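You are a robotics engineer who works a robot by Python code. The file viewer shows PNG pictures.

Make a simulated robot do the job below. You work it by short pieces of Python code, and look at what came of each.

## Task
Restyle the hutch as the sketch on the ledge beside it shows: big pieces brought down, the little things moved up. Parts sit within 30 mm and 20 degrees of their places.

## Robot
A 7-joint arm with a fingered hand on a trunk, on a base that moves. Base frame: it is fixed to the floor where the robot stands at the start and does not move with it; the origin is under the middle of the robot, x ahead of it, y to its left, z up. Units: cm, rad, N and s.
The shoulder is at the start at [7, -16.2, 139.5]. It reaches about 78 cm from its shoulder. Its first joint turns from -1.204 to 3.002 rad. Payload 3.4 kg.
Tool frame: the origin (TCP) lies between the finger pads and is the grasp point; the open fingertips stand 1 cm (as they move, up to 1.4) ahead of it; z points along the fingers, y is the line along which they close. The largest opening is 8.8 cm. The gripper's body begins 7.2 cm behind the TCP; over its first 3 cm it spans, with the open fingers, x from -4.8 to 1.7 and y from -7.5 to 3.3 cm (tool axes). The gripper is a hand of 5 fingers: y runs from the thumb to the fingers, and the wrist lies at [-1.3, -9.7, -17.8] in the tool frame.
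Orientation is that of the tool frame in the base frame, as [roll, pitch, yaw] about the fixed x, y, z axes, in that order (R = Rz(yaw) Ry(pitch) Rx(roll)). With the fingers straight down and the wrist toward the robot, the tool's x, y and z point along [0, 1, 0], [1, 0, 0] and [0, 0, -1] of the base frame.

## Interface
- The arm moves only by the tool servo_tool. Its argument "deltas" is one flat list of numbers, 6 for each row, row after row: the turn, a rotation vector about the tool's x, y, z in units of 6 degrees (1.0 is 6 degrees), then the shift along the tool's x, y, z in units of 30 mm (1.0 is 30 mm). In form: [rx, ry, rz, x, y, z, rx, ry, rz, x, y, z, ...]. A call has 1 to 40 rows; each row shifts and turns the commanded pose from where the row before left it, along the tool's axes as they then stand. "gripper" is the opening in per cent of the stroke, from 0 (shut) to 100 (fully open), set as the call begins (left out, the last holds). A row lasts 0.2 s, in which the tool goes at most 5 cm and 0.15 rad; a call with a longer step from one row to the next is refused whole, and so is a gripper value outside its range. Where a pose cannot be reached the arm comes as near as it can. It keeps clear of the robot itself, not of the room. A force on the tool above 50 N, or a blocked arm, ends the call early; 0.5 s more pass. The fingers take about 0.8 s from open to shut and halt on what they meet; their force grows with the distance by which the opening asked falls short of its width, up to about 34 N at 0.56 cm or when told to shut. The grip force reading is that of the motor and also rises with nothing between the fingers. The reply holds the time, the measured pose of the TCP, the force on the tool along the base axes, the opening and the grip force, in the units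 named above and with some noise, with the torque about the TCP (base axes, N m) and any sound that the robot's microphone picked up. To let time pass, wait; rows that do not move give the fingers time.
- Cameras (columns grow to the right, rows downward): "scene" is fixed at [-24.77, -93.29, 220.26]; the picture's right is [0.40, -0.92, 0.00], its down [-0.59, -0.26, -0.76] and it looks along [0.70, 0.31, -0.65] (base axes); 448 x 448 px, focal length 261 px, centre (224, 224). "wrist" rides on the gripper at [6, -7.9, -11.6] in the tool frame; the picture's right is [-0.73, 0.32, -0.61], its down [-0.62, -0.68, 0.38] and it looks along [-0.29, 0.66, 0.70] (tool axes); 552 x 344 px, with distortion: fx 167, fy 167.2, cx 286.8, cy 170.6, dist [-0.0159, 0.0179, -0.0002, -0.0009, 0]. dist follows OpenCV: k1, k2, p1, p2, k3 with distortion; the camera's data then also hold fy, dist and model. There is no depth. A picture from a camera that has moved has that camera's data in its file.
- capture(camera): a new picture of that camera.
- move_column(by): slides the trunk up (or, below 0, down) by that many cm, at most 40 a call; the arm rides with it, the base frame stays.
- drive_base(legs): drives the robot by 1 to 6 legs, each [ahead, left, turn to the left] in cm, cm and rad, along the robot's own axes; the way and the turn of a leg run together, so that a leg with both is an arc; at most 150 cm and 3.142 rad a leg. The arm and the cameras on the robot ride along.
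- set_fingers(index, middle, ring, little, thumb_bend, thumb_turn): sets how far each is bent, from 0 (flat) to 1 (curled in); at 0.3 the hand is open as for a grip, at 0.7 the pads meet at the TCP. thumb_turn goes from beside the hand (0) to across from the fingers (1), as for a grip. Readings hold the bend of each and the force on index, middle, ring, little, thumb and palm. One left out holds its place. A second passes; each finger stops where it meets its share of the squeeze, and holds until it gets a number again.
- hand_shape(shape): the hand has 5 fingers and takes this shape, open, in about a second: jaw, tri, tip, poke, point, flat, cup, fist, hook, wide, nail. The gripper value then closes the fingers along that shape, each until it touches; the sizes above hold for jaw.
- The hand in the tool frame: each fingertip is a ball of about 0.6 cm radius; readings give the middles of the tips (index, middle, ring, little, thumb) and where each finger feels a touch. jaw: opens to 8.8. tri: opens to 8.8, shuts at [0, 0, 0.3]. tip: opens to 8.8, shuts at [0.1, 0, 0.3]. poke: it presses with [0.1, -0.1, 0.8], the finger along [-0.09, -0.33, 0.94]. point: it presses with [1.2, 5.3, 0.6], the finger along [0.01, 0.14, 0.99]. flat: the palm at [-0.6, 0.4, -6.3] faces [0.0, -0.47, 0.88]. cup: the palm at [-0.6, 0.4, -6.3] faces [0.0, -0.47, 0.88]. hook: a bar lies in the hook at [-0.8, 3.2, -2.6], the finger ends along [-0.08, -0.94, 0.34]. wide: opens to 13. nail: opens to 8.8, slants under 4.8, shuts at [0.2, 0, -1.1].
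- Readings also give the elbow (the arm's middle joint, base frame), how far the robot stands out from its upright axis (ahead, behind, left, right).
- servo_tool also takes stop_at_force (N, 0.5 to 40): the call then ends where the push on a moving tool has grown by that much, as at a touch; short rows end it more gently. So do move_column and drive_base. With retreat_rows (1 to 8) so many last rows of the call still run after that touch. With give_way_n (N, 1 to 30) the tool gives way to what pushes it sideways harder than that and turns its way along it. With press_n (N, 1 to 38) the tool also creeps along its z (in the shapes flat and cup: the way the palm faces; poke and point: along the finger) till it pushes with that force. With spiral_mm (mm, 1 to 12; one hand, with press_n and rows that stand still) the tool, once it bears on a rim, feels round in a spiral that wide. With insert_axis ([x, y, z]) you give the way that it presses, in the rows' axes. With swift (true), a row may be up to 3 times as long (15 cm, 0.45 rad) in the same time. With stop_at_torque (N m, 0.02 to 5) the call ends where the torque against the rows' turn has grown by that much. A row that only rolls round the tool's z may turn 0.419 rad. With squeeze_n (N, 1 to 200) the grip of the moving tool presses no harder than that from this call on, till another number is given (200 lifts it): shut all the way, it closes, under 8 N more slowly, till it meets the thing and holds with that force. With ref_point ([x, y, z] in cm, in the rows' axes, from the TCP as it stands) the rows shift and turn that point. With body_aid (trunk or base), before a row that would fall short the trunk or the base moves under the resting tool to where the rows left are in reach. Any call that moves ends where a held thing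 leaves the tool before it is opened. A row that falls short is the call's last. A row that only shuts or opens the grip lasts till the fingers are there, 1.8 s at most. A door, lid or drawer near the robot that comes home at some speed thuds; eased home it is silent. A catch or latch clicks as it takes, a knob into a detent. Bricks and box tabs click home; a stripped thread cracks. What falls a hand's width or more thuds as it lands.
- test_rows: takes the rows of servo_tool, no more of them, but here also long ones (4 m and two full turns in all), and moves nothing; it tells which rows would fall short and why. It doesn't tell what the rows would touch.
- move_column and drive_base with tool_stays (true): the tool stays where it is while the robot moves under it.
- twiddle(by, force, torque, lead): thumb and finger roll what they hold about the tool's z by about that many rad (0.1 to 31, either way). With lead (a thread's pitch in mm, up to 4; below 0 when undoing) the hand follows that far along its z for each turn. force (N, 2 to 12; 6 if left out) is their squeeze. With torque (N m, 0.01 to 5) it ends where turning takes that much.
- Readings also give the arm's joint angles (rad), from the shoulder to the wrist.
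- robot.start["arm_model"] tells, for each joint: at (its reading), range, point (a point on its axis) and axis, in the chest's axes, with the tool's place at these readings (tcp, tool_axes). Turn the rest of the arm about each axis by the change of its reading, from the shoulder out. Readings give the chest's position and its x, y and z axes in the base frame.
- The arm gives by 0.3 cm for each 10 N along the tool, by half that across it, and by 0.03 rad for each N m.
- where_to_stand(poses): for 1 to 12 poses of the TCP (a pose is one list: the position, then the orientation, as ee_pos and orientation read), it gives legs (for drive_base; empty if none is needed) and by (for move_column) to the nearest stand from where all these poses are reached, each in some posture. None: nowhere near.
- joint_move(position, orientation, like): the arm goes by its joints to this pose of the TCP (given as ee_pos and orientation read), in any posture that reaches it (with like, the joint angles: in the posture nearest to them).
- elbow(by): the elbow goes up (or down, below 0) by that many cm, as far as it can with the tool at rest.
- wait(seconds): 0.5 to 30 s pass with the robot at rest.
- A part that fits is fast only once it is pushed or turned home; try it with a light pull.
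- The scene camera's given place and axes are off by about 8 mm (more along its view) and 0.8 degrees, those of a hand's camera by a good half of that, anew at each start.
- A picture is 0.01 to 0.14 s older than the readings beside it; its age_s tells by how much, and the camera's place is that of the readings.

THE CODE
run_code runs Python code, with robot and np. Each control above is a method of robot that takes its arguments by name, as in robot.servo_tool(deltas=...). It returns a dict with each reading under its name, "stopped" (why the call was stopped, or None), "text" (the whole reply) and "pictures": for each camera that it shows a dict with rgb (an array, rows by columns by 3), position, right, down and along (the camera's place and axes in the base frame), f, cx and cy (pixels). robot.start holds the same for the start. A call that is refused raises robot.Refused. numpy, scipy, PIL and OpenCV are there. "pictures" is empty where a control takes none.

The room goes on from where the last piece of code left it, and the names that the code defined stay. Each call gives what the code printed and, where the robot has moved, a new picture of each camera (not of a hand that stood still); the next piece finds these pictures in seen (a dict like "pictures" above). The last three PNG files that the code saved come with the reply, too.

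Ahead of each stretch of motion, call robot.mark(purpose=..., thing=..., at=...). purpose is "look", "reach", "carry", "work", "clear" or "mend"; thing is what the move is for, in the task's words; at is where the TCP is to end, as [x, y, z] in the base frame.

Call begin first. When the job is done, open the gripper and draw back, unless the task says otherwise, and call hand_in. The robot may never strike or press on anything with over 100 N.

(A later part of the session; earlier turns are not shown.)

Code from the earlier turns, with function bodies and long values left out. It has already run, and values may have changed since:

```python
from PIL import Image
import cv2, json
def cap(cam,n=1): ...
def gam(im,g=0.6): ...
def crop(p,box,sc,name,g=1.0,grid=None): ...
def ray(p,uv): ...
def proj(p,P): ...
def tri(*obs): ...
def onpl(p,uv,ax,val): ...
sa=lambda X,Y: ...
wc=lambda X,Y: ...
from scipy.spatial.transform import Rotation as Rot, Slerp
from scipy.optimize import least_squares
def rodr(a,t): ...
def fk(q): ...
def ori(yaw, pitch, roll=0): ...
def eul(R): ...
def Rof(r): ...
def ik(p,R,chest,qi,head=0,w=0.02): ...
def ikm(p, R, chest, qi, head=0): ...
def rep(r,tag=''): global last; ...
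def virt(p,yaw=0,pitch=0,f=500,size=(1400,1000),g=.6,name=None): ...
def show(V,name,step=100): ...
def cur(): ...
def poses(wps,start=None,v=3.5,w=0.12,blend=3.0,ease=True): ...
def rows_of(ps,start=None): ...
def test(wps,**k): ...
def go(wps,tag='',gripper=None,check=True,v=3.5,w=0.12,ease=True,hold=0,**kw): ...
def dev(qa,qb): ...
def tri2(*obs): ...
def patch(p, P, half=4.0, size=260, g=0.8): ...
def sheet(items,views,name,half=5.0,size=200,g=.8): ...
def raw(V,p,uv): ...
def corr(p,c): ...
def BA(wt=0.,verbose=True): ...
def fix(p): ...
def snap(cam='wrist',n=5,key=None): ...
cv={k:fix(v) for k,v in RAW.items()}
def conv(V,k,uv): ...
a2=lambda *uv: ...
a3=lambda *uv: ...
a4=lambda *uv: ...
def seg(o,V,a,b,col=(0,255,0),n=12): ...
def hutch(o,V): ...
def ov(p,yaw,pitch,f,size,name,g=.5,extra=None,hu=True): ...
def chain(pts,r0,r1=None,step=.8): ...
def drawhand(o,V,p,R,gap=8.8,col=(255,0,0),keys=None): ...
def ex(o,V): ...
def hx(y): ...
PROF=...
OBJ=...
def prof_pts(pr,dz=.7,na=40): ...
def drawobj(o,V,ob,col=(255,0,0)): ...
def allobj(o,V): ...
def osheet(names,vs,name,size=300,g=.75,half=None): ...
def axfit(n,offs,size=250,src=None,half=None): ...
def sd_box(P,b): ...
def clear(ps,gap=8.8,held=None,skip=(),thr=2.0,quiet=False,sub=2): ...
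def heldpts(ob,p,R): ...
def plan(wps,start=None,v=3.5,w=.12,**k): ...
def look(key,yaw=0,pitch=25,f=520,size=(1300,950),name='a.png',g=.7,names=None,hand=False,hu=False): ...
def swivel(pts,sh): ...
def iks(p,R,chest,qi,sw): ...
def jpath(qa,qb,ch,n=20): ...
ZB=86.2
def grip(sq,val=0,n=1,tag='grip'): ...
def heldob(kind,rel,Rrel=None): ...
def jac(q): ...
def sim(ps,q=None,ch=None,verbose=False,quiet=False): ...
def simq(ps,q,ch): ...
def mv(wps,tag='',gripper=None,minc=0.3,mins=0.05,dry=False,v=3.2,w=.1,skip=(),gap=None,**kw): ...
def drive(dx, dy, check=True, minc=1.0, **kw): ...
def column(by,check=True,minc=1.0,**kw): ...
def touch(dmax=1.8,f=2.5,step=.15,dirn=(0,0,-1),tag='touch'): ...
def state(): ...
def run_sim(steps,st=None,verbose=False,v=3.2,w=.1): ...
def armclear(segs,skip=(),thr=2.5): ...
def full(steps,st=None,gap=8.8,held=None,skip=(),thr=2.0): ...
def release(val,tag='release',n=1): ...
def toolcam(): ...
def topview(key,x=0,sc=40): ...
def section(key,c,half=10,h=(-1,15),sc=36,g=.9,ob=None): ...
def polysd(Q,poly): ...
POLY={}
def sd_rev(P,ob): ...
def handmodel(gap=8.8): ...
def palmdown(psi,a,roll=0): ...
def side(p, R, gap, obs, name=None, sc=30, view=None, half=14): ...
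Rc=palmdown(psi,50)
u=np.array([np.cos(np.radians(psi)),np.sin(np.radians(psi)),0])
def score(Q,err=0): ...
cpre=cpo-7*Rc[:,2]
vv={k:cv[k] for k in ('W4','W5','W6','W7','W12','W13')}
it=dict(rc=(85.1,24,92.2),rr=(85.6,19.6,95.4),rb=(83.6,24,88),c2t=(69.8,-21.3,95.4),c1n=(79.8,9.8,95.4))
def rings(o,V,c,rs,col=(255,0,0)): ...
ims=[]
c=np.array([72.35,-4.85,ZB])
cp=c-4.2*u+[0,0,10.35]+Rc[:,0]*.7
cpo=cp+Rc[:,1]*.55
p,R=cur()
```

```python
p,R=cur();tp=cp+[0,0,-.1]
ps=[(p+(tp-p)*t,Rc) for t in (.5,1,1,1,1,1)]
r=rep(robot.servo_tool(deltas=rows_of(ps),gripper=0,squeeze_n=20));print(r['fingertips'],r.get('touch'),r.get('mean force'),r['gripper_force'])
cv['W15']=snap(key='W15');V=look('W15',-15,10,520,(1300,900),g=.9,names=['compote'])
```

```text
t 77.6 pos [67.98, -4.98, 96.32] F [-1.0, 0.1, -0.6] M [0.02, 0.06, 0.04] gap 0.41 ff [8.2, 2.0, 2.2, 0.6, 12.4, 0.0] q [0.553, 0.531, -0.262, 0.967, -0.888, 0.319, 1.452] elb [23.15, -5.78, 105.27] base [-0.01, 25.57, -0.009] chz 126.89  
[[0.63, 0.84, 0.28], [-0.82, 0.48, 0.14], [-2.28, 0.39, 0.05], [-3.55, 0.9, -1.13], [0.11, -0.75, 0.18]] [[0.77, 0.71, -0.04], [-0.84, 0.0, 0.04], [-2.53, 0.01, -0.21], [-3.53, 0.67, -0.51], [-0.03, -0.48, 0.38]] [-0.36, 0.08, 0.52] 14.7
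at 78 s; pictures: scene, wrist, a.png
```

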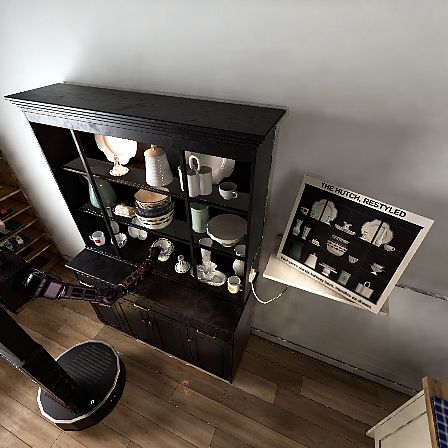

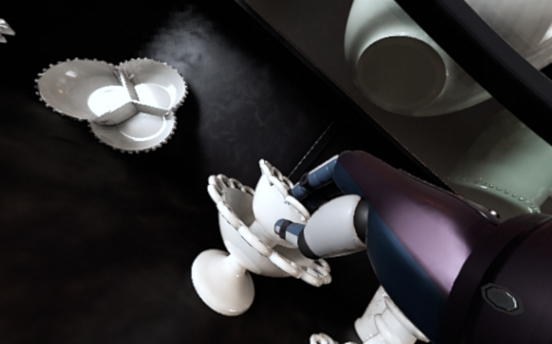

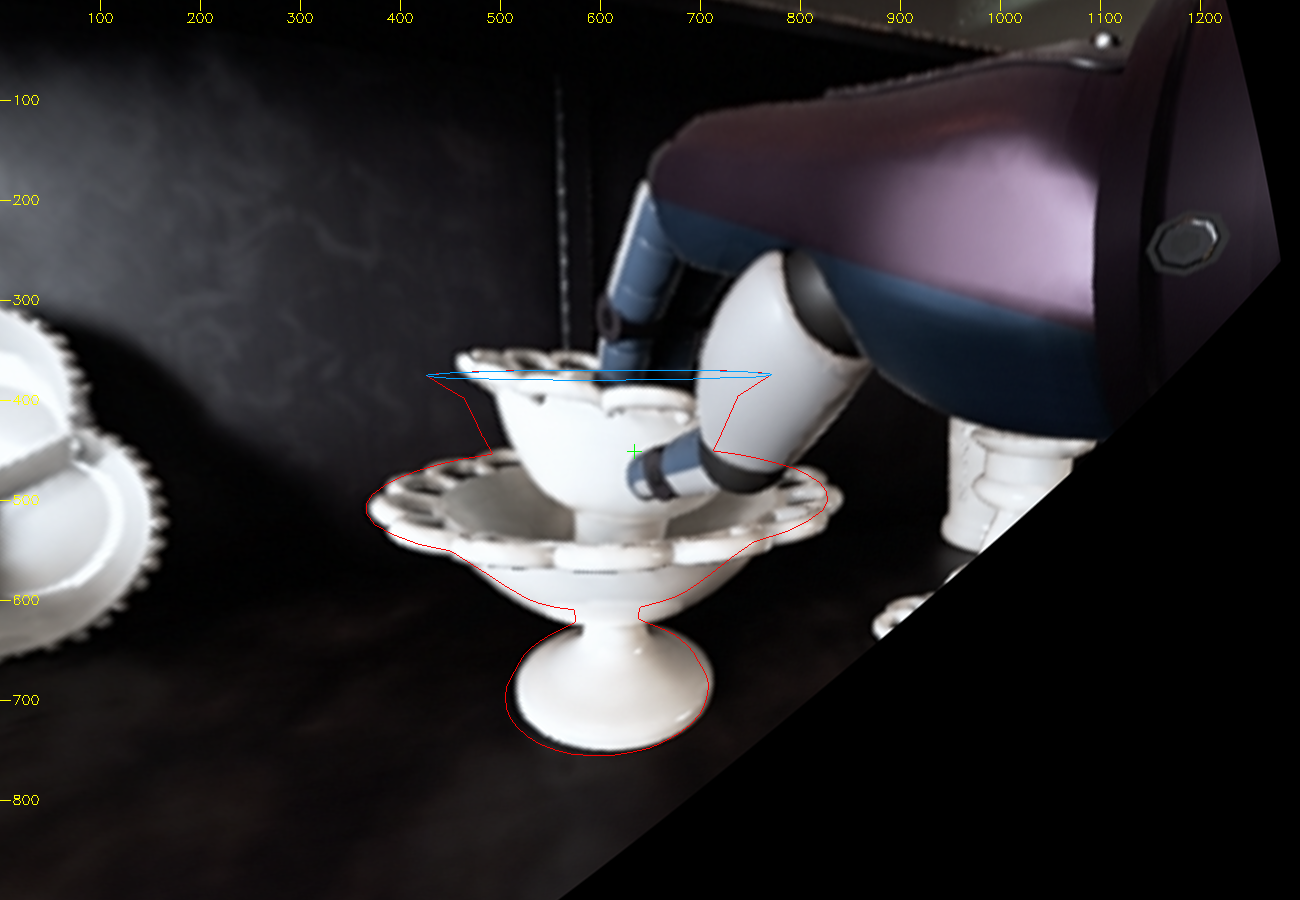

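```python
p,R=cur()
robot.mark(purpose='carry',thing='small lace bowl from the compote',at=(p+[0,0,6]).tolist())
r=go([(p+[0,0,1.5],Rc,.5),(p+[-.3,0,6],Rc,1.2)],hold=3);print(r['fingertips'],r.get('touch'),r.get('mean force'),r['gripper_force'])
cv['W16']=snap(key='W16');V16=look('W16',-15,15,520,(1300,900),g=.9,names=[])
cv['S16']=snap('scene',8,'S16');V=patch(cv['S16'],(70,-5,97),16,800,.7);show(V,'b.png')
```

```text
t 80.1 pos [67.69, -5.25, 102.63] F [-0.8, 0.3, -2.5] M [0.02, 0.12, -0.01] gap 0.27 ff [10.2, 3.5, 0.7, 0.0, 15.3, 0.1] q [0.621, 0.763, -0.569, 1.211, -0.857, 0.093, 1.756] elb [22.39, -10.97, 109.22] base [-0.01, 25.57, -0.009] chz 126.9  
  off by [ 0.01 -0.27  0.31] 0.2
[[0.04, 0.67, 0.31], [-0.99, 0.33, 0.2], [-2.3, 0.16, -0.12], [-3.64, 1.05, -1.15], [0.18, -0.63, 0.09]] [[0.28, 0.58, 0.07], [-0.79, -0.07, 0.0], [-2.26, -0.33, -0.33], None, [0.03, -0.33, 0.28]] [-0.02, 0.06, -1.98] 20.2
at 80 s; pictures: scene, wrist, a.png, b.png
```

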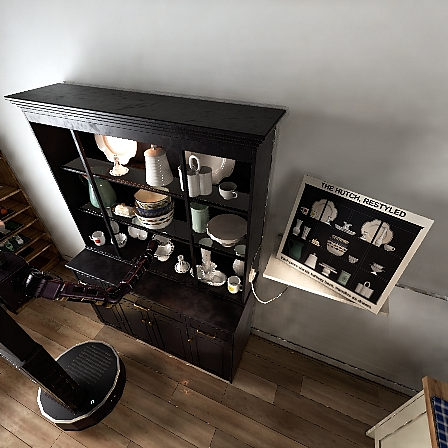

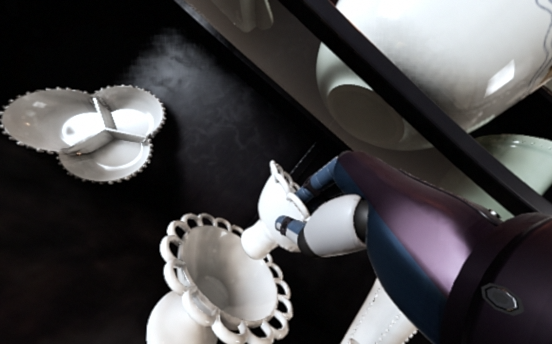

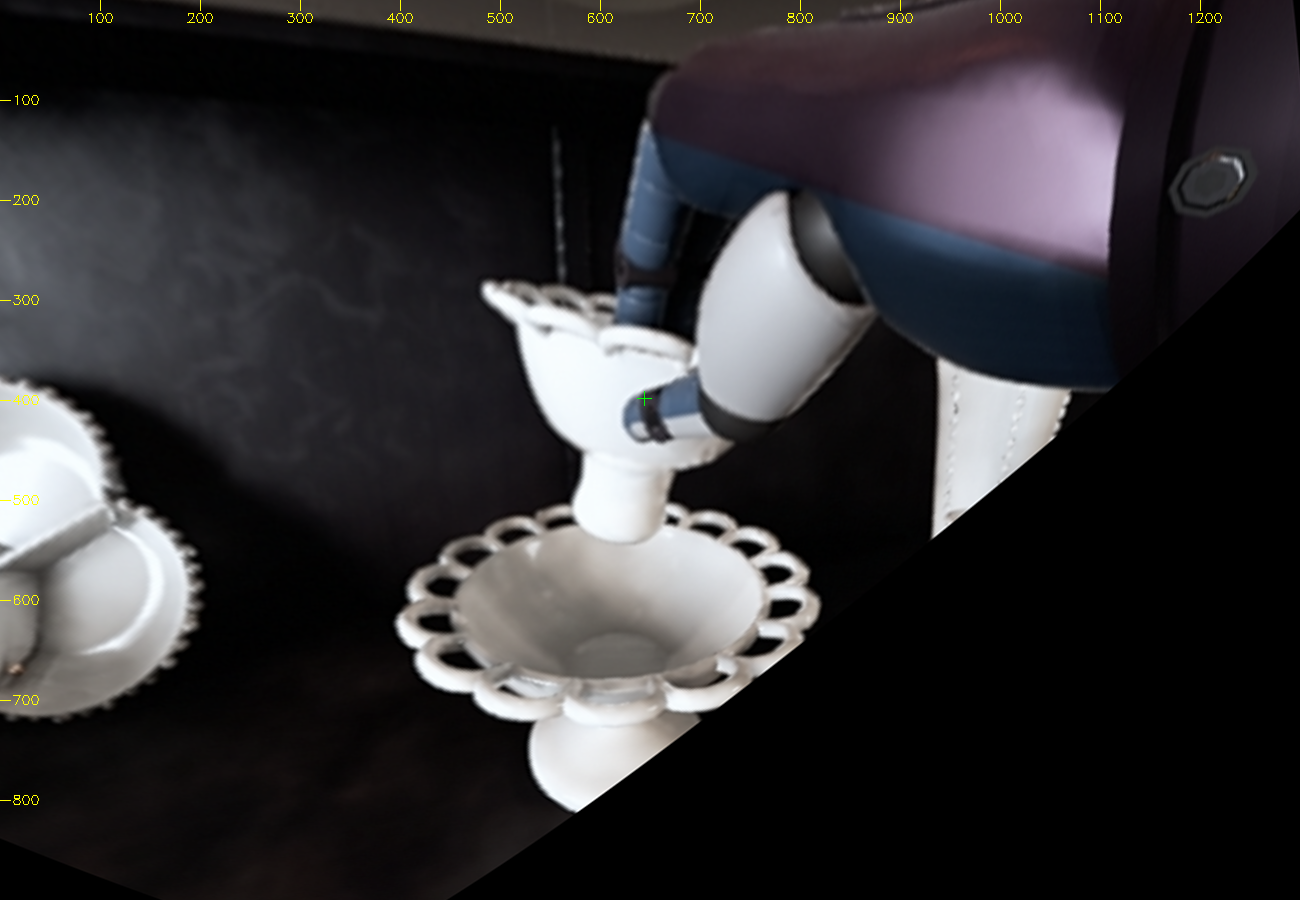

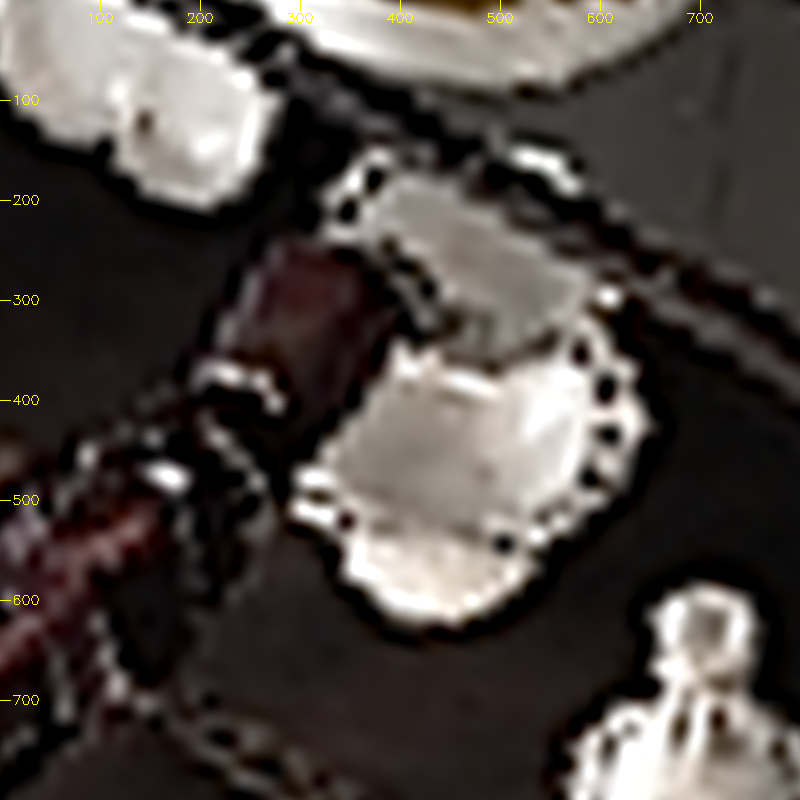

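```python
def solid(kind): pr=PROF[kind];return [(pr[0][0],0)]+list(pr)+[(pr[-1][0],0)]
def sd_pose(P,poly,c,ax):
    d=P-c;z=d@ax;r=np.linalg.norm(d-z[:,None]*ax,axis=1)+1e-6;return polysd(np.stack([z,r],1),poly)
def axis_of(t): return Rot.from_rotvec([t[0],t[1],0]).as_matrix()[:,2]
def silfit(polyf,c0,sil,extra=None,tilt=True,x0=(),t0=(0,0),fixz=False):
    rays=[(ray(V,uv),w) for V,uvs,w in sil for uv in uvs];c0=np.array(c0,float)
    def f(x):
        c=x[:3];ax=axis_of(x[3:5]);poly=polyf(x[5:]);r=[]
        for (o,d),w in rays:
            t=(c-o)@d+np.arange(-16,16,.12);r.append(w*sd_pose(o+t[:,None]*d,poly,c,ax).min())
        r+=list(x[3:5]*(0.05 if tilt else 300))+list((x[:3]-c0)*[.02,.02,30 if fixz else .02])+list((x[5:]-np.array(x0))*.05)
        if extra: r+=list(extra(c,ax,x[5:]))
        return np.array(r)
    s=least_squares(f,np.r_[c0,t0,x0],diff_step=None,x_scale=np.r_[1,1,1,.1,.1,np.ones(len(x0))],loss='soft_l1',f_scale=.2,jac='3-point')
    print('fit c',s.x[:3],'axis',axis_of(s.x[3:5]),'tilt',round(np.degrees(np.linalg.norm(s.x[3:5])),1),'par',s.x[5:],'rms',np.sqrt(np.mean(s.fun[:len(rays)]**2)).round(2))
    return s.x[:3],axis_of(s.x[3:5]),s.x[5:]
def drawpose(o,V,prof,c,ax,col=(255,0,0)):
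    Ra=Rot.align_vectors([ax],[[0,0,1]])[0].as_matrix();P=prof_pts(prof)@Ra.T+c
    uv=np.clip(proj(V,P.reshape(-1,3)),-8000,8000).reshape(P.shape[0],-1,2);m=np.zeros(o.shape[:2],np.uint8)
    for i in range(len(uv)-1): cv2.fillConvexPoly(m,cv2.convexHull(np.vstack([uv[i],uv[i+1]]).round().astype(np.int32)),255)
    cv2.drawContours(o,cv2.findContours(m,cv2.RETR_EXTERNAL,cv2.CHAIN_APPROX_NONE)[0],-1,col,1);cv2.polylines(o,[uv[-1].round().astype(np.int32)],True,(0,160,255),1)
def shprof(L): return [(0,1.5),(.3,1.8),(L,1.85),(L+.5,2.6),(L+1.8,3.7),(L+3.2,4.3),(L+4.5,4.8),(L+4.95,5.9),(L+5.3,5.9)]
VS=patch(cv['S16'],(70,-5,97),16,800,.7)
p,R=cur()
def ex(c,ax,par):
    d=p+R@np.array([.1,0,.2])-c;z=d@ax;r=np.linalg.norm(d-z*ax);pr=np.array(shprof(par[0]));return [3*(r-(np.interp(z,pr[:,0],pr[:,1])-.2))]
sil=[(V16,[(482,290),(520,345),(532,390),(555,425),(575,445),(581,470),(574,505),(590,532),(625,542),(655,533),(666,505),(673,480),(700,462),(730,445),(530,287),(590,296)],1),(VS,[(327,205),(620,300),(545,150),(490,392)],.5)]
sc_,sax,par=silfit(lambda x:[(0,0)]+shprof(x[0])+[(x[0]+5.3,0)],(72,-5,97.5),sil,ex,x0=(2.2,))
o=V16['rgb'].copy();drawpose(o,V16,shprof(par[0]),sc_,sax);o2=VS['rgb'].copy();drawpose(o2,VS,shprof(par[0]),sc_,sax)
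Image.fromarray(np.hstack([o[100:900,300:1000],o2])).save('a.png')
```

```text
fit c [71.89 -5.13 97.  ] axis [-0.05 -0.2   0.98] tilt 12.1 par [2.78] rms 0.12
at 80 s; pictures: a.png
```

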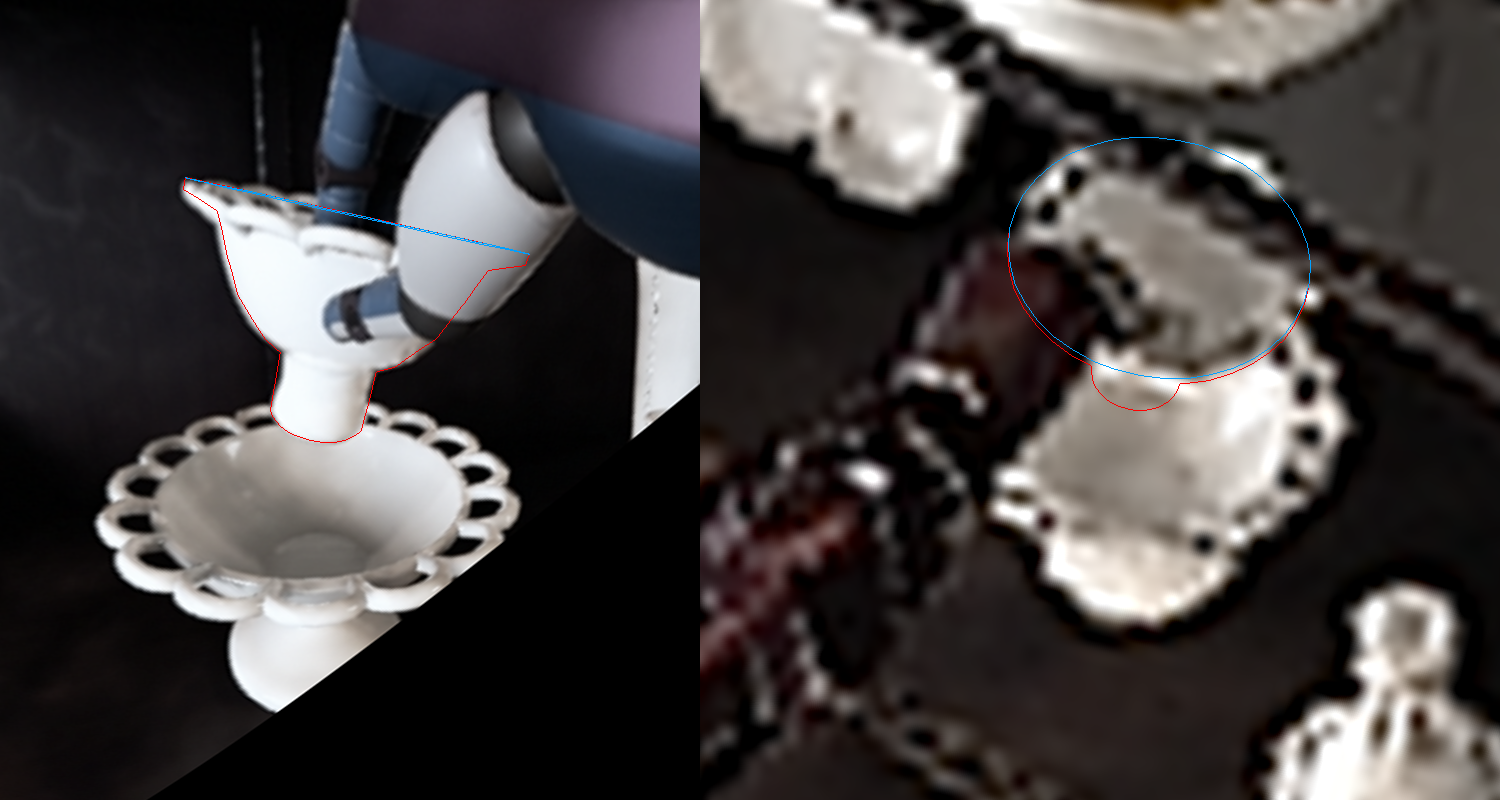

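```python
def ringres(V,uvs,c,ax,h,r):
    Ra=Rot.align_vectors([ax],[[0,0,1]])[0].as_matrix();a=np.linspace(0,2*np.pi,500);P=np.c_[r*np.cos(a),r*np.sin(a),0*a+h]@Ra.T+c;out=[]
    for uv,side_ in uvs:
        o,d=ray(V,uv);t=(P-o)@d;m=(t-(c+h*ax-o)@d)*side_>=0
        out.append(np.linalg.norm((P-o)-t[:,None]*d,axis=1)[m].min())
    return out
def ex2(c,ax,par): return ex(c,ax,par)+[1.5*x for x in ringres(V16,[((620,327),-1),((675,336),-1),((545,310),-1),((560,289),1),((600,297),1)],c,ax,par[0]+5.3,5.8)]
sc_,sax,par=silfit(lambda x:[(0,0)]+shprof(x[0])+[(x[0]+5.3,0)],sc_,sil,ex2,x0=(2.6,),t0=(.2,-.1))
PROF['sherbet']=shprof(round(par[0],1))
PROF['compote']=[(0,4),(.7,3.6),(2.4,1.2),(3.6,1.3),(5,3.8),(7.5,6.4),(8.3,7.9)]
POLY['compote']=[(0,0),(0,4),(.7,3.6),(2.4,1.2),(3.6,1.3),(5,3.8),(7.5,6.4),(8,7.9),(8.5,7.9),(7.9,6),(5.5,3.6),(4.4,1.9),(4.3,0)]
p,R=cur();REL=R.T@(sc_-p);RAX=R.T@sax
def heldcloud(kind,rel,rax): return prof_pts(PROF[kind],1.2,20).reshape(-1,3)@Rot.align_vectors([rax],[[0,0,1]])[0].as_matrix().T+rel
def level(R,rax): return Rot.align_vectors([[0,0,1]],[R@rax])[0].as_matrix()@R
HELD=heldcloud('sherbet',REL,RAX)
Rl=level(palmdown(12,50),RAX);tgt=np.array([70,13.3,ZB]);pt=tgt-Rl@REL;print(pt)
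W=[(pt*[1,0,0]+[0,p[1]+4,p[2]+.3],Rl,1.5),(pt+[0,-1,8],Rl,2.2),(pt+[0,0,1.2],Rl,1.5)]
mv(W,dry=True)
```

```text
fit c [72.39 -5.29 96.83] axis [-0.11 -0.17  0.98] tilt 11.9 par [2.89] rms 0.1
[65.98 14.39 92.39]
clear(17 rows): [(0.9, 'o:compote', 'HELD', 6.5), (1.0, 'floor', 'HELD', 16)]
  joints 0.02 {'lim': 0.74, 'j': 6.0, 'sig': 3.83, 'j2': 0.97, 'j6': 0.09, 'j4': 1.21, 'step': 0.31} step 0.31
sim: margin [1.77 0.99 1.06 0.96 2.01 0.75 1.15] step 0.3 J2max 0.97 J6 0.09 J4min 1.21 err 0.01 sw 84 forearm (12.2, 'counter') (15.0, 'bowls') 
   end [ 0.93  0.59 -1.46  1.34 -0.64 -0.62  1.75]
at 80 s; pictures: none, as the robot has not moved
```

```python
Rm=Rot.from_matrix(np.array([R,Rl])).mean().as_matrix()
for nm,W in dict(a=[(p+[-1,7,.8],R,1.5),(pt+[0,-1.5,8.5],Rl,2.2),(pt+[0,0,1.2],Rl,1.5)],b=[(p+[-1,7,.8],Rm,1.5),(pt+[0,-1.5,8.5],Rl,2.2),(pt+[0,0,1.2],Rl,1.5)],c=[(p+[-3,6,1.5],R,1.5),(pt+[-1,-1.5,9],Rm,2.2),(pt+[0,0,1.2],Rl,1.5)]).items():
    print(nm);mv(W,dry=True)
```

```text
a
clear(17 rows): [(1.0, 'floor', 'HELD', 16)]
  joints 0.16 {'lim': 0.79, 'j': 6.0, 'sig': 4.12, 'j2': 0.85, 'j6': 0.09, 'j4': 1.21, 'step': 0.11} step 0.11
sim: margin [1.77 0.97 1.23 0.96 2.01 0.79 1.17] step 0.11 J2max 0.85 J6 0.09 J4min 1.21 err 0.01 sw 75 forearm (12.2, 'counter') (15.7, 'compote') 
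   end [ 0.83  0.57 -1.28  1.34 -0.63 -0.56  1.61]
b
clear(17 rows): [(1.0, 'floor', 'HELD', 16)]
  joints 0.15 {'lim': 0.77, 'j': 6.0, 'sig': 4.01, 'j2': 0.91, 'j6': 0.09, 'j4': 1.21, 'step': 0.16} step 0.16
sim: margin [1.77 0.98 1.14 0.96 2.01 0.77 1.15] step 0.16 J2max 0.91 J6 0.09 J4min 1.21 err 0.01 sw 80 forearm (12.2, 'counter') (15.3, 'bowls') 
   end [ 0.88  0.58 -1.37  1.34 -0.64 -0.59  1.68]
c
clear(18 rows): [(1.0, 'floor', 'HELD', 17)]
  joints 0.17 {'lim': 0.81, 'j': 6.0, 'sig': 4.19, 'j2': 0.92, 'j6': 0.09, 'j4': 1.21, 'step': 0.09} step 0.09
sim: margin [1.77 0.96 1.33 0.91 2.01 0.81 1.16] step 0.09 J2max 0.92 J6 0.09 J4min 1.21 err 0.01 sw 73 forearm (12.2, 'counter') (15.8, 'compote') 
   end [ 0.81  0.56 -1.24  1.34 -0.62 -0.54  1.57]
at 80 s; pictures: none, as the robot has not moved
```

```python
robot.mark(purpose='carry',thing='small lace bowl from the compote',at=pt.tolist())
r=mv([(p+[-1.5,7,1],R,1.5),(pt+[0,-1.5,8.5],Rl,2.2),(pt+[0,0,1.2],Rl,1.5)]);print(r['fingertips'])
cv['W17']=snap(key='W17');cv['S17']=snap('scene',8,'S17')
def heldview(kw,ks,kind,name='a.png',half=9,g=.9):
    p,R=cur();c=p+R@REL;ax=R@RAX;hh=PROF[kind][-1][0]/2;out=[];Vs=[]
    for k in (kw,ks):
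        V=patch(cv[k],c+ax*hh,half,750,g);o=V['rgb'].copy();drawpose(o,V,PROF[kind],c,ax)
        for x in range(100,750,100): cv2.putText(o,str(x),(x-14,14),0,.45,(255,255,0),1);cv2.line(o,(x,16),(x,24),(255,255,0),1);cv2.putText(o,str(x),(12,x+4),0,.45,(255,255,0),1);cv2.line(o,(0,x),(10,x),(255,255,0),1)
        out.append(o);Vs.append(V)
    Image.fromarray(np.hstack(out)).save(name);print('held base',c,'axis',ax);return Vs
Vw,Vs=heldview('W17','S17','sherbet')
```

```text
clear(17 rows): [(1.0, 'floor', 'HELD', 16)]
  joints 0.16 {'lim': 0.79, 'j': 6.0, 'sig': 4.13, 'j2': 0.86, 'j6': 0.09, 'j4': 1.21, 'step': 0.1} step 0.1
 t 84.0 pos [66.1, 14.53, 93.54] F [-0.1, 0.2, -2.6] M [0.01, 0.07, 0.0] gap 0.15 ff [14.8, 3.3, 6.3, 0.6, 18.6, 0.0] q [0.848, 0.569, -1.307, 1.342, -0.627, -0.56, 1.62] elb [27.76, -5.03, 109.12] base [-0.01, 25.57, -0.009] chz 126.85  
[[0.61, 0.59, 0.35], [-1.04, 0.25, 0.21], [-2.37, 0.44, 0.01], [-3.64, 1.05, -1.15], [-0.01, -0.83, 0.18]]
held base [70.13 13.44 87.36] axis [-0.  0.  1.]
at 84 s; pictures: scene, wrist, a.png
```

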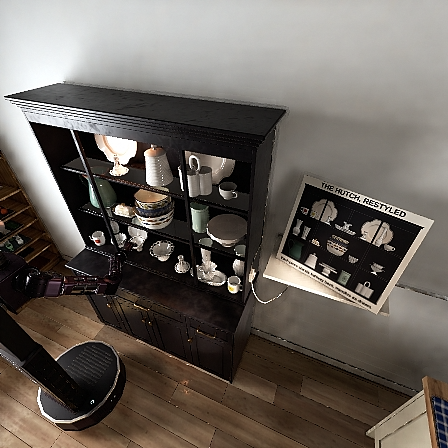

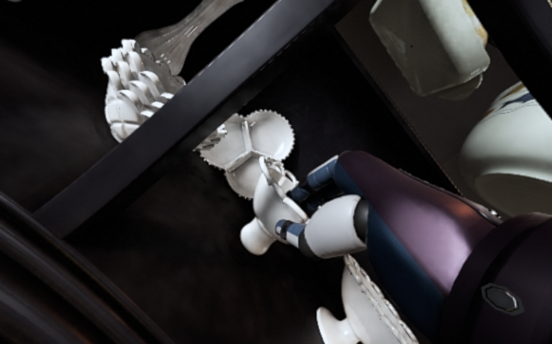

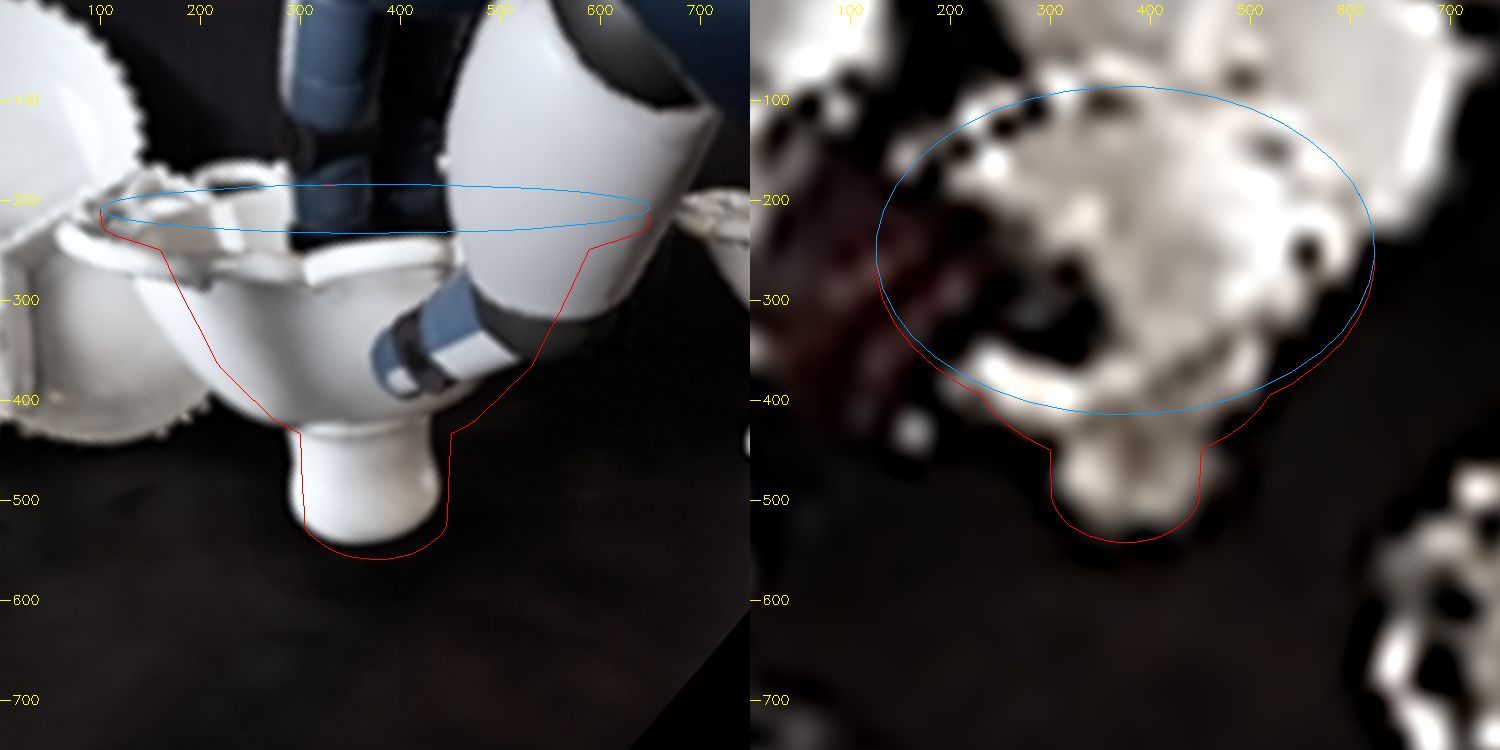

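```python
p,R=cur()
sil=[(Vw,[(56,235),(140,290),(170,340),(210,385),(250,415),(292,440),(290,495),(315,533),(365,545),(415,530),(440,495),(432,430),(460,410),(240,163),(150,178)],1),(Vs,[(135,155),(355,60),(605,250),(305,470),(455,480),(380,530),(200,380)],.5)]
def ex3(c,ax,par): return ex(c,ax,par)+[1.5*x for x in ringres(Vw,[((330,260),-1),((420,243),-1),((130,243),-1),((240,165),1)],c,ax,par[0]+5.3,5.8)]
sc_,sax,par=silfit(lambda x:[(0,0)]+shprof(x[0])+[(x[0]+5.3,0)],p+R@REL,sil,ex3,x0=(2.7,))
PROF['sherbet']=shprof(round(par[0],1));REL=R.T@(sc_-p);RAX=R.T@sax;HELD=heldcloud('sherbet',REL,RAX)
Vw,Vs=heldview('W17','S17','sherbet')
```

```text
fit c [70.72 13.55 87.54] axis [-0.08  0.09  0.99] tilt 6.7 par [3.06] rms 0.09
held base [70.72 13.55 87.54] axis [-0.08  0.09  0.99]
at 84 s; pictures: a.png
```

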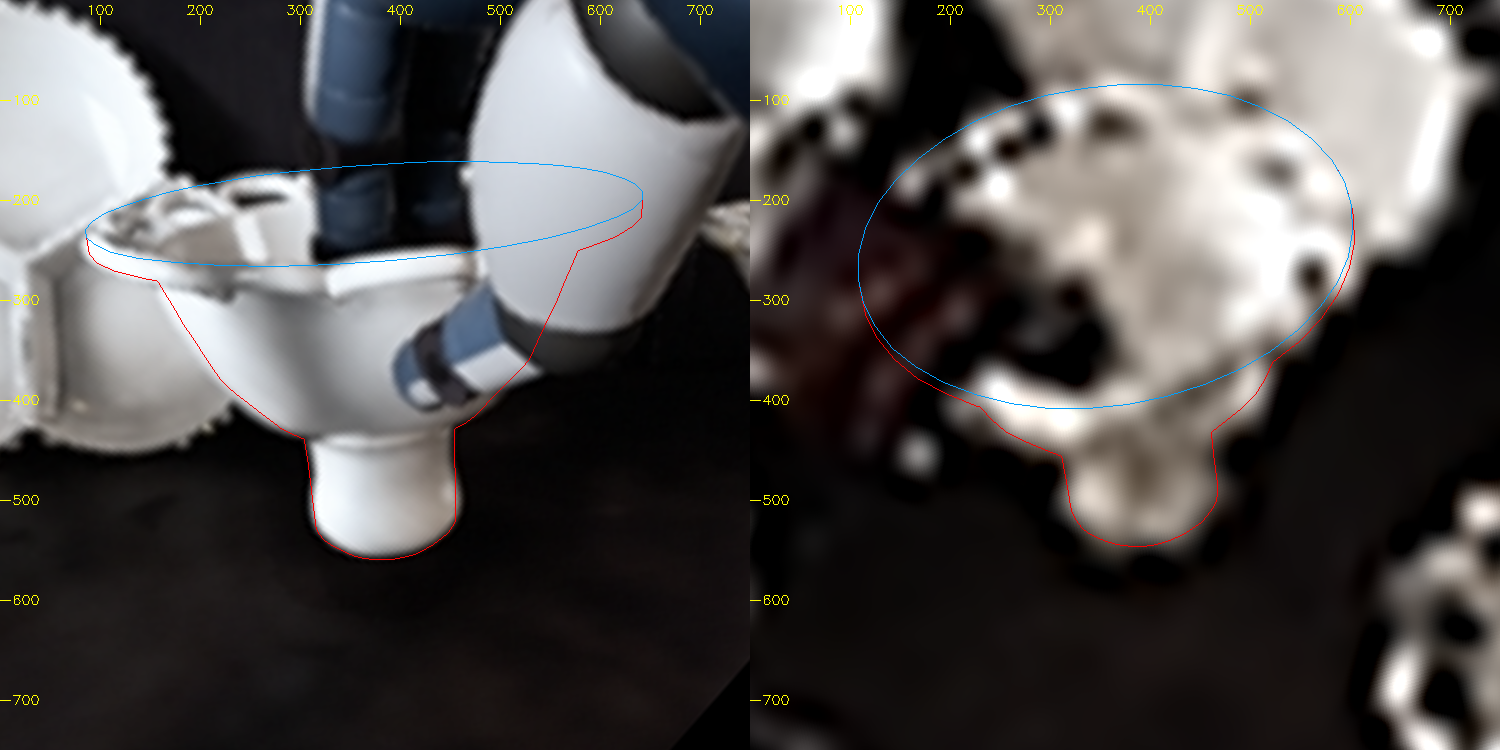

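```python
Rl=level(R,RAX);pt=np.array([70.3,13.4,ZB])-Rl@REL
mv([(pt+[0,0,.7],Rl,1)],w=.05)
r=touch(1.5,1.5,.12);print(r['fingertips'])
cv['W18']=snap(key='W18');cv['S18']=snap('scene',8,'S18');Vw,Vs=heldview('W18','S18','sherbet')
```

```text
clear(5 rows): [(0.5, 'floor', 'HELD', 3)]
  joints 0.29 {'lim': 0.85, 'j': 6.0, 'sig': 7.0, 'j2': 0.6, 'j6': -0.5, 'j4': 1.33, 'step': 0.04} step 0.04
 t 85.8 pos [65.88, 13.96, 93.3] F [0.1, 0.6, -2.0] M [0.0, 0.07, 0.03] gap 0.15 ff [14.8, 3.3, 6.2, 0.7, 18.6, 0.0] q [0.869, 0.593, -1.311, 1.339, -0.494, -0.501, 1.627] elb [27.84, -6.09, 109.6] base [-0.01, 25.57, -0.009] chz 126.85  
touch t 87.9 pos [65.99, 13.88, 92.6] F [0.4, 0.6, -0.9] M [0.03, 0.03, 0.01] gap 0.21 ff [10.7, 3.6, 3.4, 0.6, 16.6, 0.1] q [0.85, 0.581, -1.293, 1.311, -0.527, -0.482, 1.644] elb [27.6, -5.73, 109.49] base [-0.01, 25.57, -0.009] chz 126.85 STOP stopped in row 8: the force on the tool changed by as much as was asked; the commanded pose now lies on the row's line, as far along as the tool got
[[0.41, 0.66, 0.27], [-1.04, 0.25, 0.21], [-2.35, 0.24, -0.03], [-3.49, 0.92, -1.03], [-0.01, -0.83, 0.18]]
held base [70.1  13.46 86.18] axis [ 0. -0.  1.]
at 88 s; pictures: scene, wrist, a.png
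```

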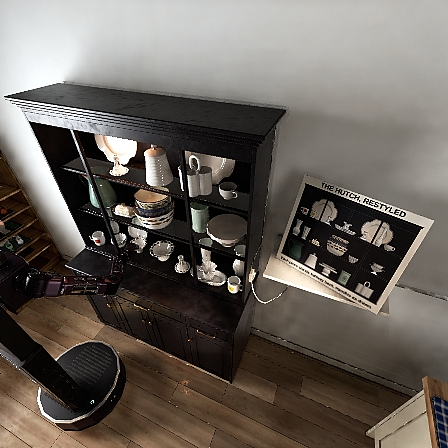

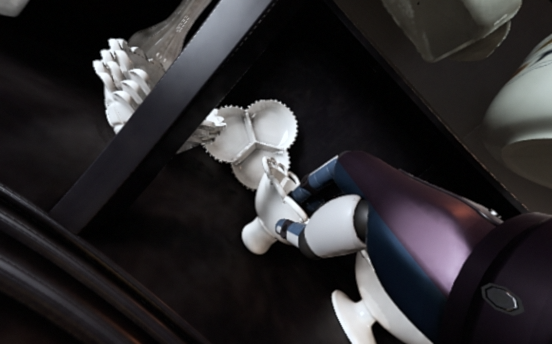

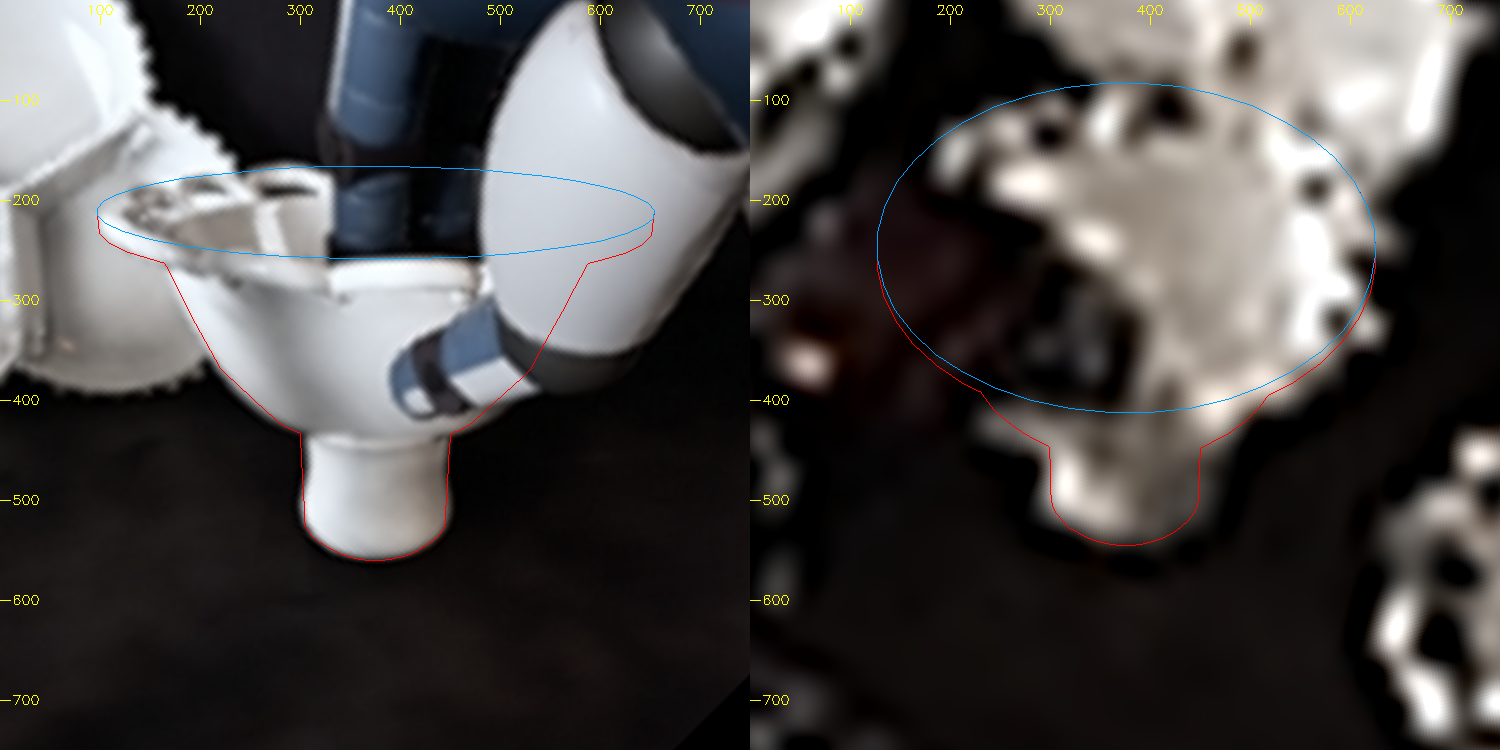

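```python
robot.mark(purpose='clear',thing='small lace bowl from the compote',at=(cur()[0]+[-6,0,5]).tolist())
release(12,n=2);release(36,n=1);print(last['fingertips'])
cv['W19']=snap(key='W19');cv['S19']=snap('scene',8,'S19');Vw,Vs=heldview('W19','S19','sherbet')
```

```text
release t 89.7 pos [65.97, 13.88, 92.53] F [0.0, 0.1, 0.2] M [0.0, -0.01, 0.0] gap 1.01 ff [0.0, 0.0, 0.0, 0.1, 0.0, 0.0] q [0.846, 0.579, -1.29, 1.307, -0.536, -0.482, 1.646] elb [27.93, -5.22, 109.24] base [-0.01, 25.57, -0.009] chz 126.85  
release t 90.5 pos [65.97, 13.88, 92.53] F [-0.3, 0.3, 0.1] M [0.0, 0.01, 0.0] gap 3.03 ff [0.0, 0.0, 0.0, 0.1, 0.0, 0.0] q [0.846, 0.579, -1.29, 1.307, -0.536, -0.482, 1.646] elb [27.93, -5.22, 109.24] base [-0.01, 25.57, -0.009] chz 126.85  
[[0.48, 2.1, 0.21], [-0.92, 2.04, 0.29], [-2.3, 2.22, 0.02], [-3.61, 2.44, -1.13], [0.06, -2.24, 0.33]]
held base [70.1  13.46 86.12] axis [-0. -0.  1.]
at 90 s; pictures: scene, wrist, a.png
```

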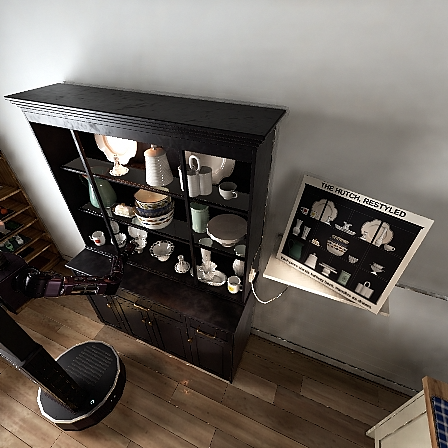

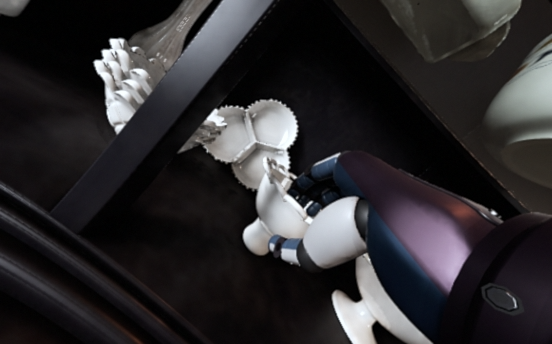

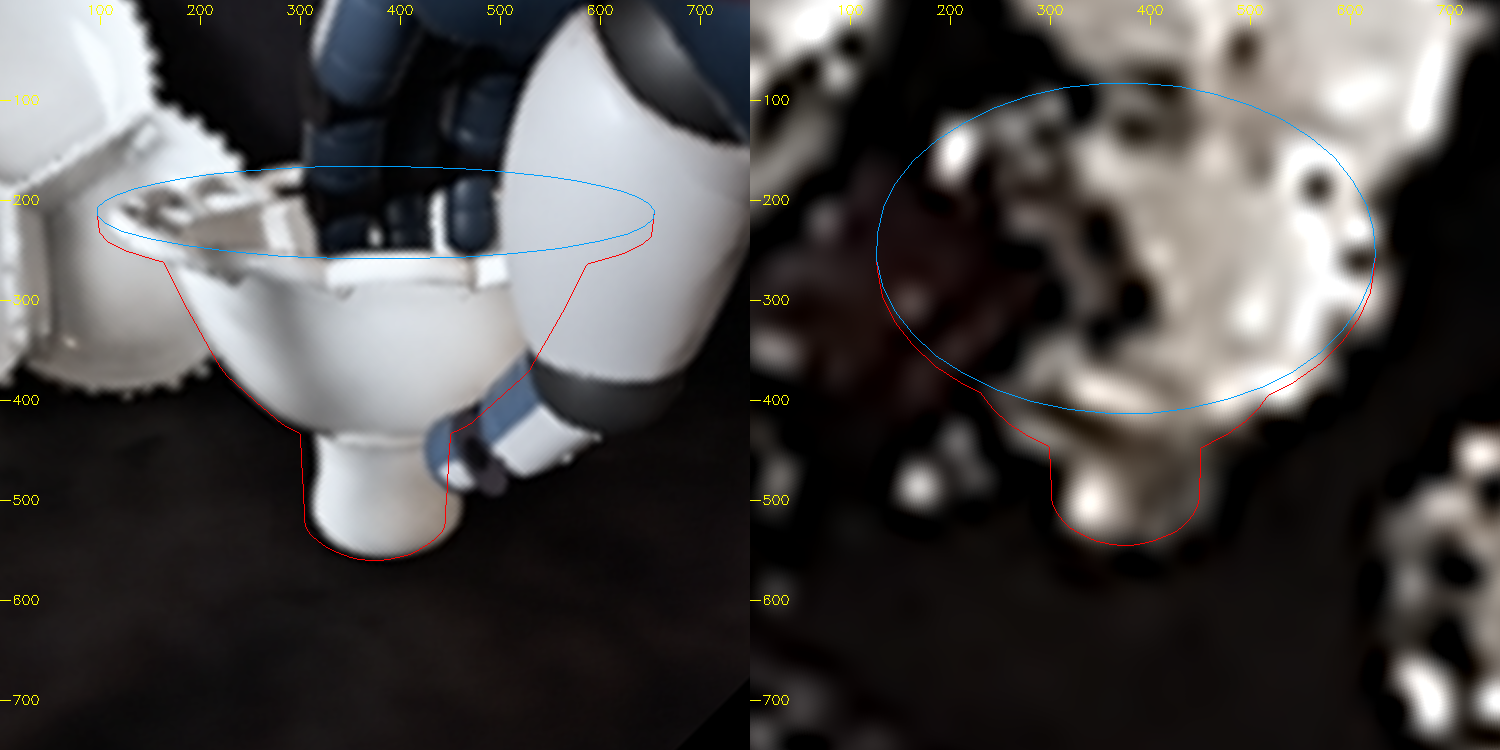

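```python
OBJ['sherbet']=('sherbet',70.3,13.15,ZB);HELD=None
L=PROF['sherbet'][2][0];POLY['sherbet']=[(0,0)]+PROF['sherbet']+[(L+4.85,4.45),(L+3.2,3.95),(L+1.9,3.3),(L+.8,1.8),(L+.7,0)]
def hv(psi): return np.array([np.cos(np.radians(psi)),np.sin(np.radians(psi)),0])
p,R=cur();c=np.array(OBJ['compote'][1:4]);psi=10;Rc=palmdown(psi,68)
cp=c-4.95*hv(psi)+[0,0,6.5]+Rc[:,0]*.7;cpo=cp+Rc[:,1]*.7;cpre=cpo-7.5*Rc[:,2]
Image.fromarray(np.hstack([side(cpo,Rc,3.4,[OBJ['compote']]),side(cp,Rc,.4,[OBJ['compote']])])).save('a.png')
out=[(p+R[:,1]*.8-R[:,2]*1,R,.7),(p+R[:,1]*1-R[:,2]*7,R,1.5),(np.array([58,4,98.]),Rot.from_matrix(np.array([R,Rc])).mean().as_matrix()),(cpre,Rc,2)]
s1=full([('arm',out),('arm',[(cpo,Rc,.5)])],gap=3.2)
H=heldpts(OBJ['compote'],cp,Rc);stg=np.array([50,-50,83.6]);ps_=stg+(cp-c)
s2=full([('arm',[(cp+[0,0,2],Rc,.8),(np.array([48,-8,96.]),Rc)]),('base',(-3,-44,0)),('arm',[(ps_+[0,0,1],Rc)])],s1,gap=.4,held=H,skip=['compote'])
```

```text
arm {'lim': -0.1, 'j': 7.0, 'sig': 5.4, 'j2': 0.94, 'j6': -0.48, 'j4': 1.1, 'step': 0.26} err 0 step 0.26 end [ 0.56  0.87 -1.1   1.1  -1.94 -0.84  3.11] sw 92
 arm {'lim': -0.57, 'j': 7.0, 'sig': 0.09, 'j2': 0.87, 'j6': -0.84, 'j4': 0.19, 'step': 0.14} err 1.2 step 0.14 end [ 0.82  0.45 -1.31  0.26 -2.15 -1.01  3.54] sw 92
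score -1.82 {'lim': -0.57, 'j': 7.0, 'sig': 0.09, 'j2': 0.94, 'j6': -0.48, 'j4': 0.19, 'step': 0.26}
clear(17 rows): [(0.5, 'o:sherbet', 'thumb', 3)]
clear(17 rows): [(0.5, 'o:compote', 'thumb', 16)]
forearm: []
 arm {'lim': -0.54, 'j': 7.0, 'sig': 0.57, 'j2': 1.17, 'j6': -0.87, 'j4': 0.26, 'step': 0.25} err 0.9 step 0.25 end [ 0.23  1.17 -1.09  1.53 -1.78 -1.08  2.92] sw 115
 arm {'lim': 0.05, 'j': 7.0, 'sig': 8.56, 'j2': 1.17, 'j6': -1.08, 'j4': 1.35, 'step': 0.07} err 0 step 0.07 end [ 0.24  1.01 -1.13  1.35 -1.86 -1.12  2.95] sw 112
score -1.39 {'lim': -0.54, 'j': 7.0, 'sig': 0.57, 'j2': 1.17, 'j6': -0.87, 'j4': 0.26, 'step': 0.25}
clear(10 rows): [(0.7, 'floor', 'HELD', 0)]
clear(16 rows): [(1.1, 'postR', 'HELD', 9.5)]
clear(4 rows): [(1.0, 'counter', 'HELD', 3)]
forearm: []
at 90 s; pictures: a.png
```

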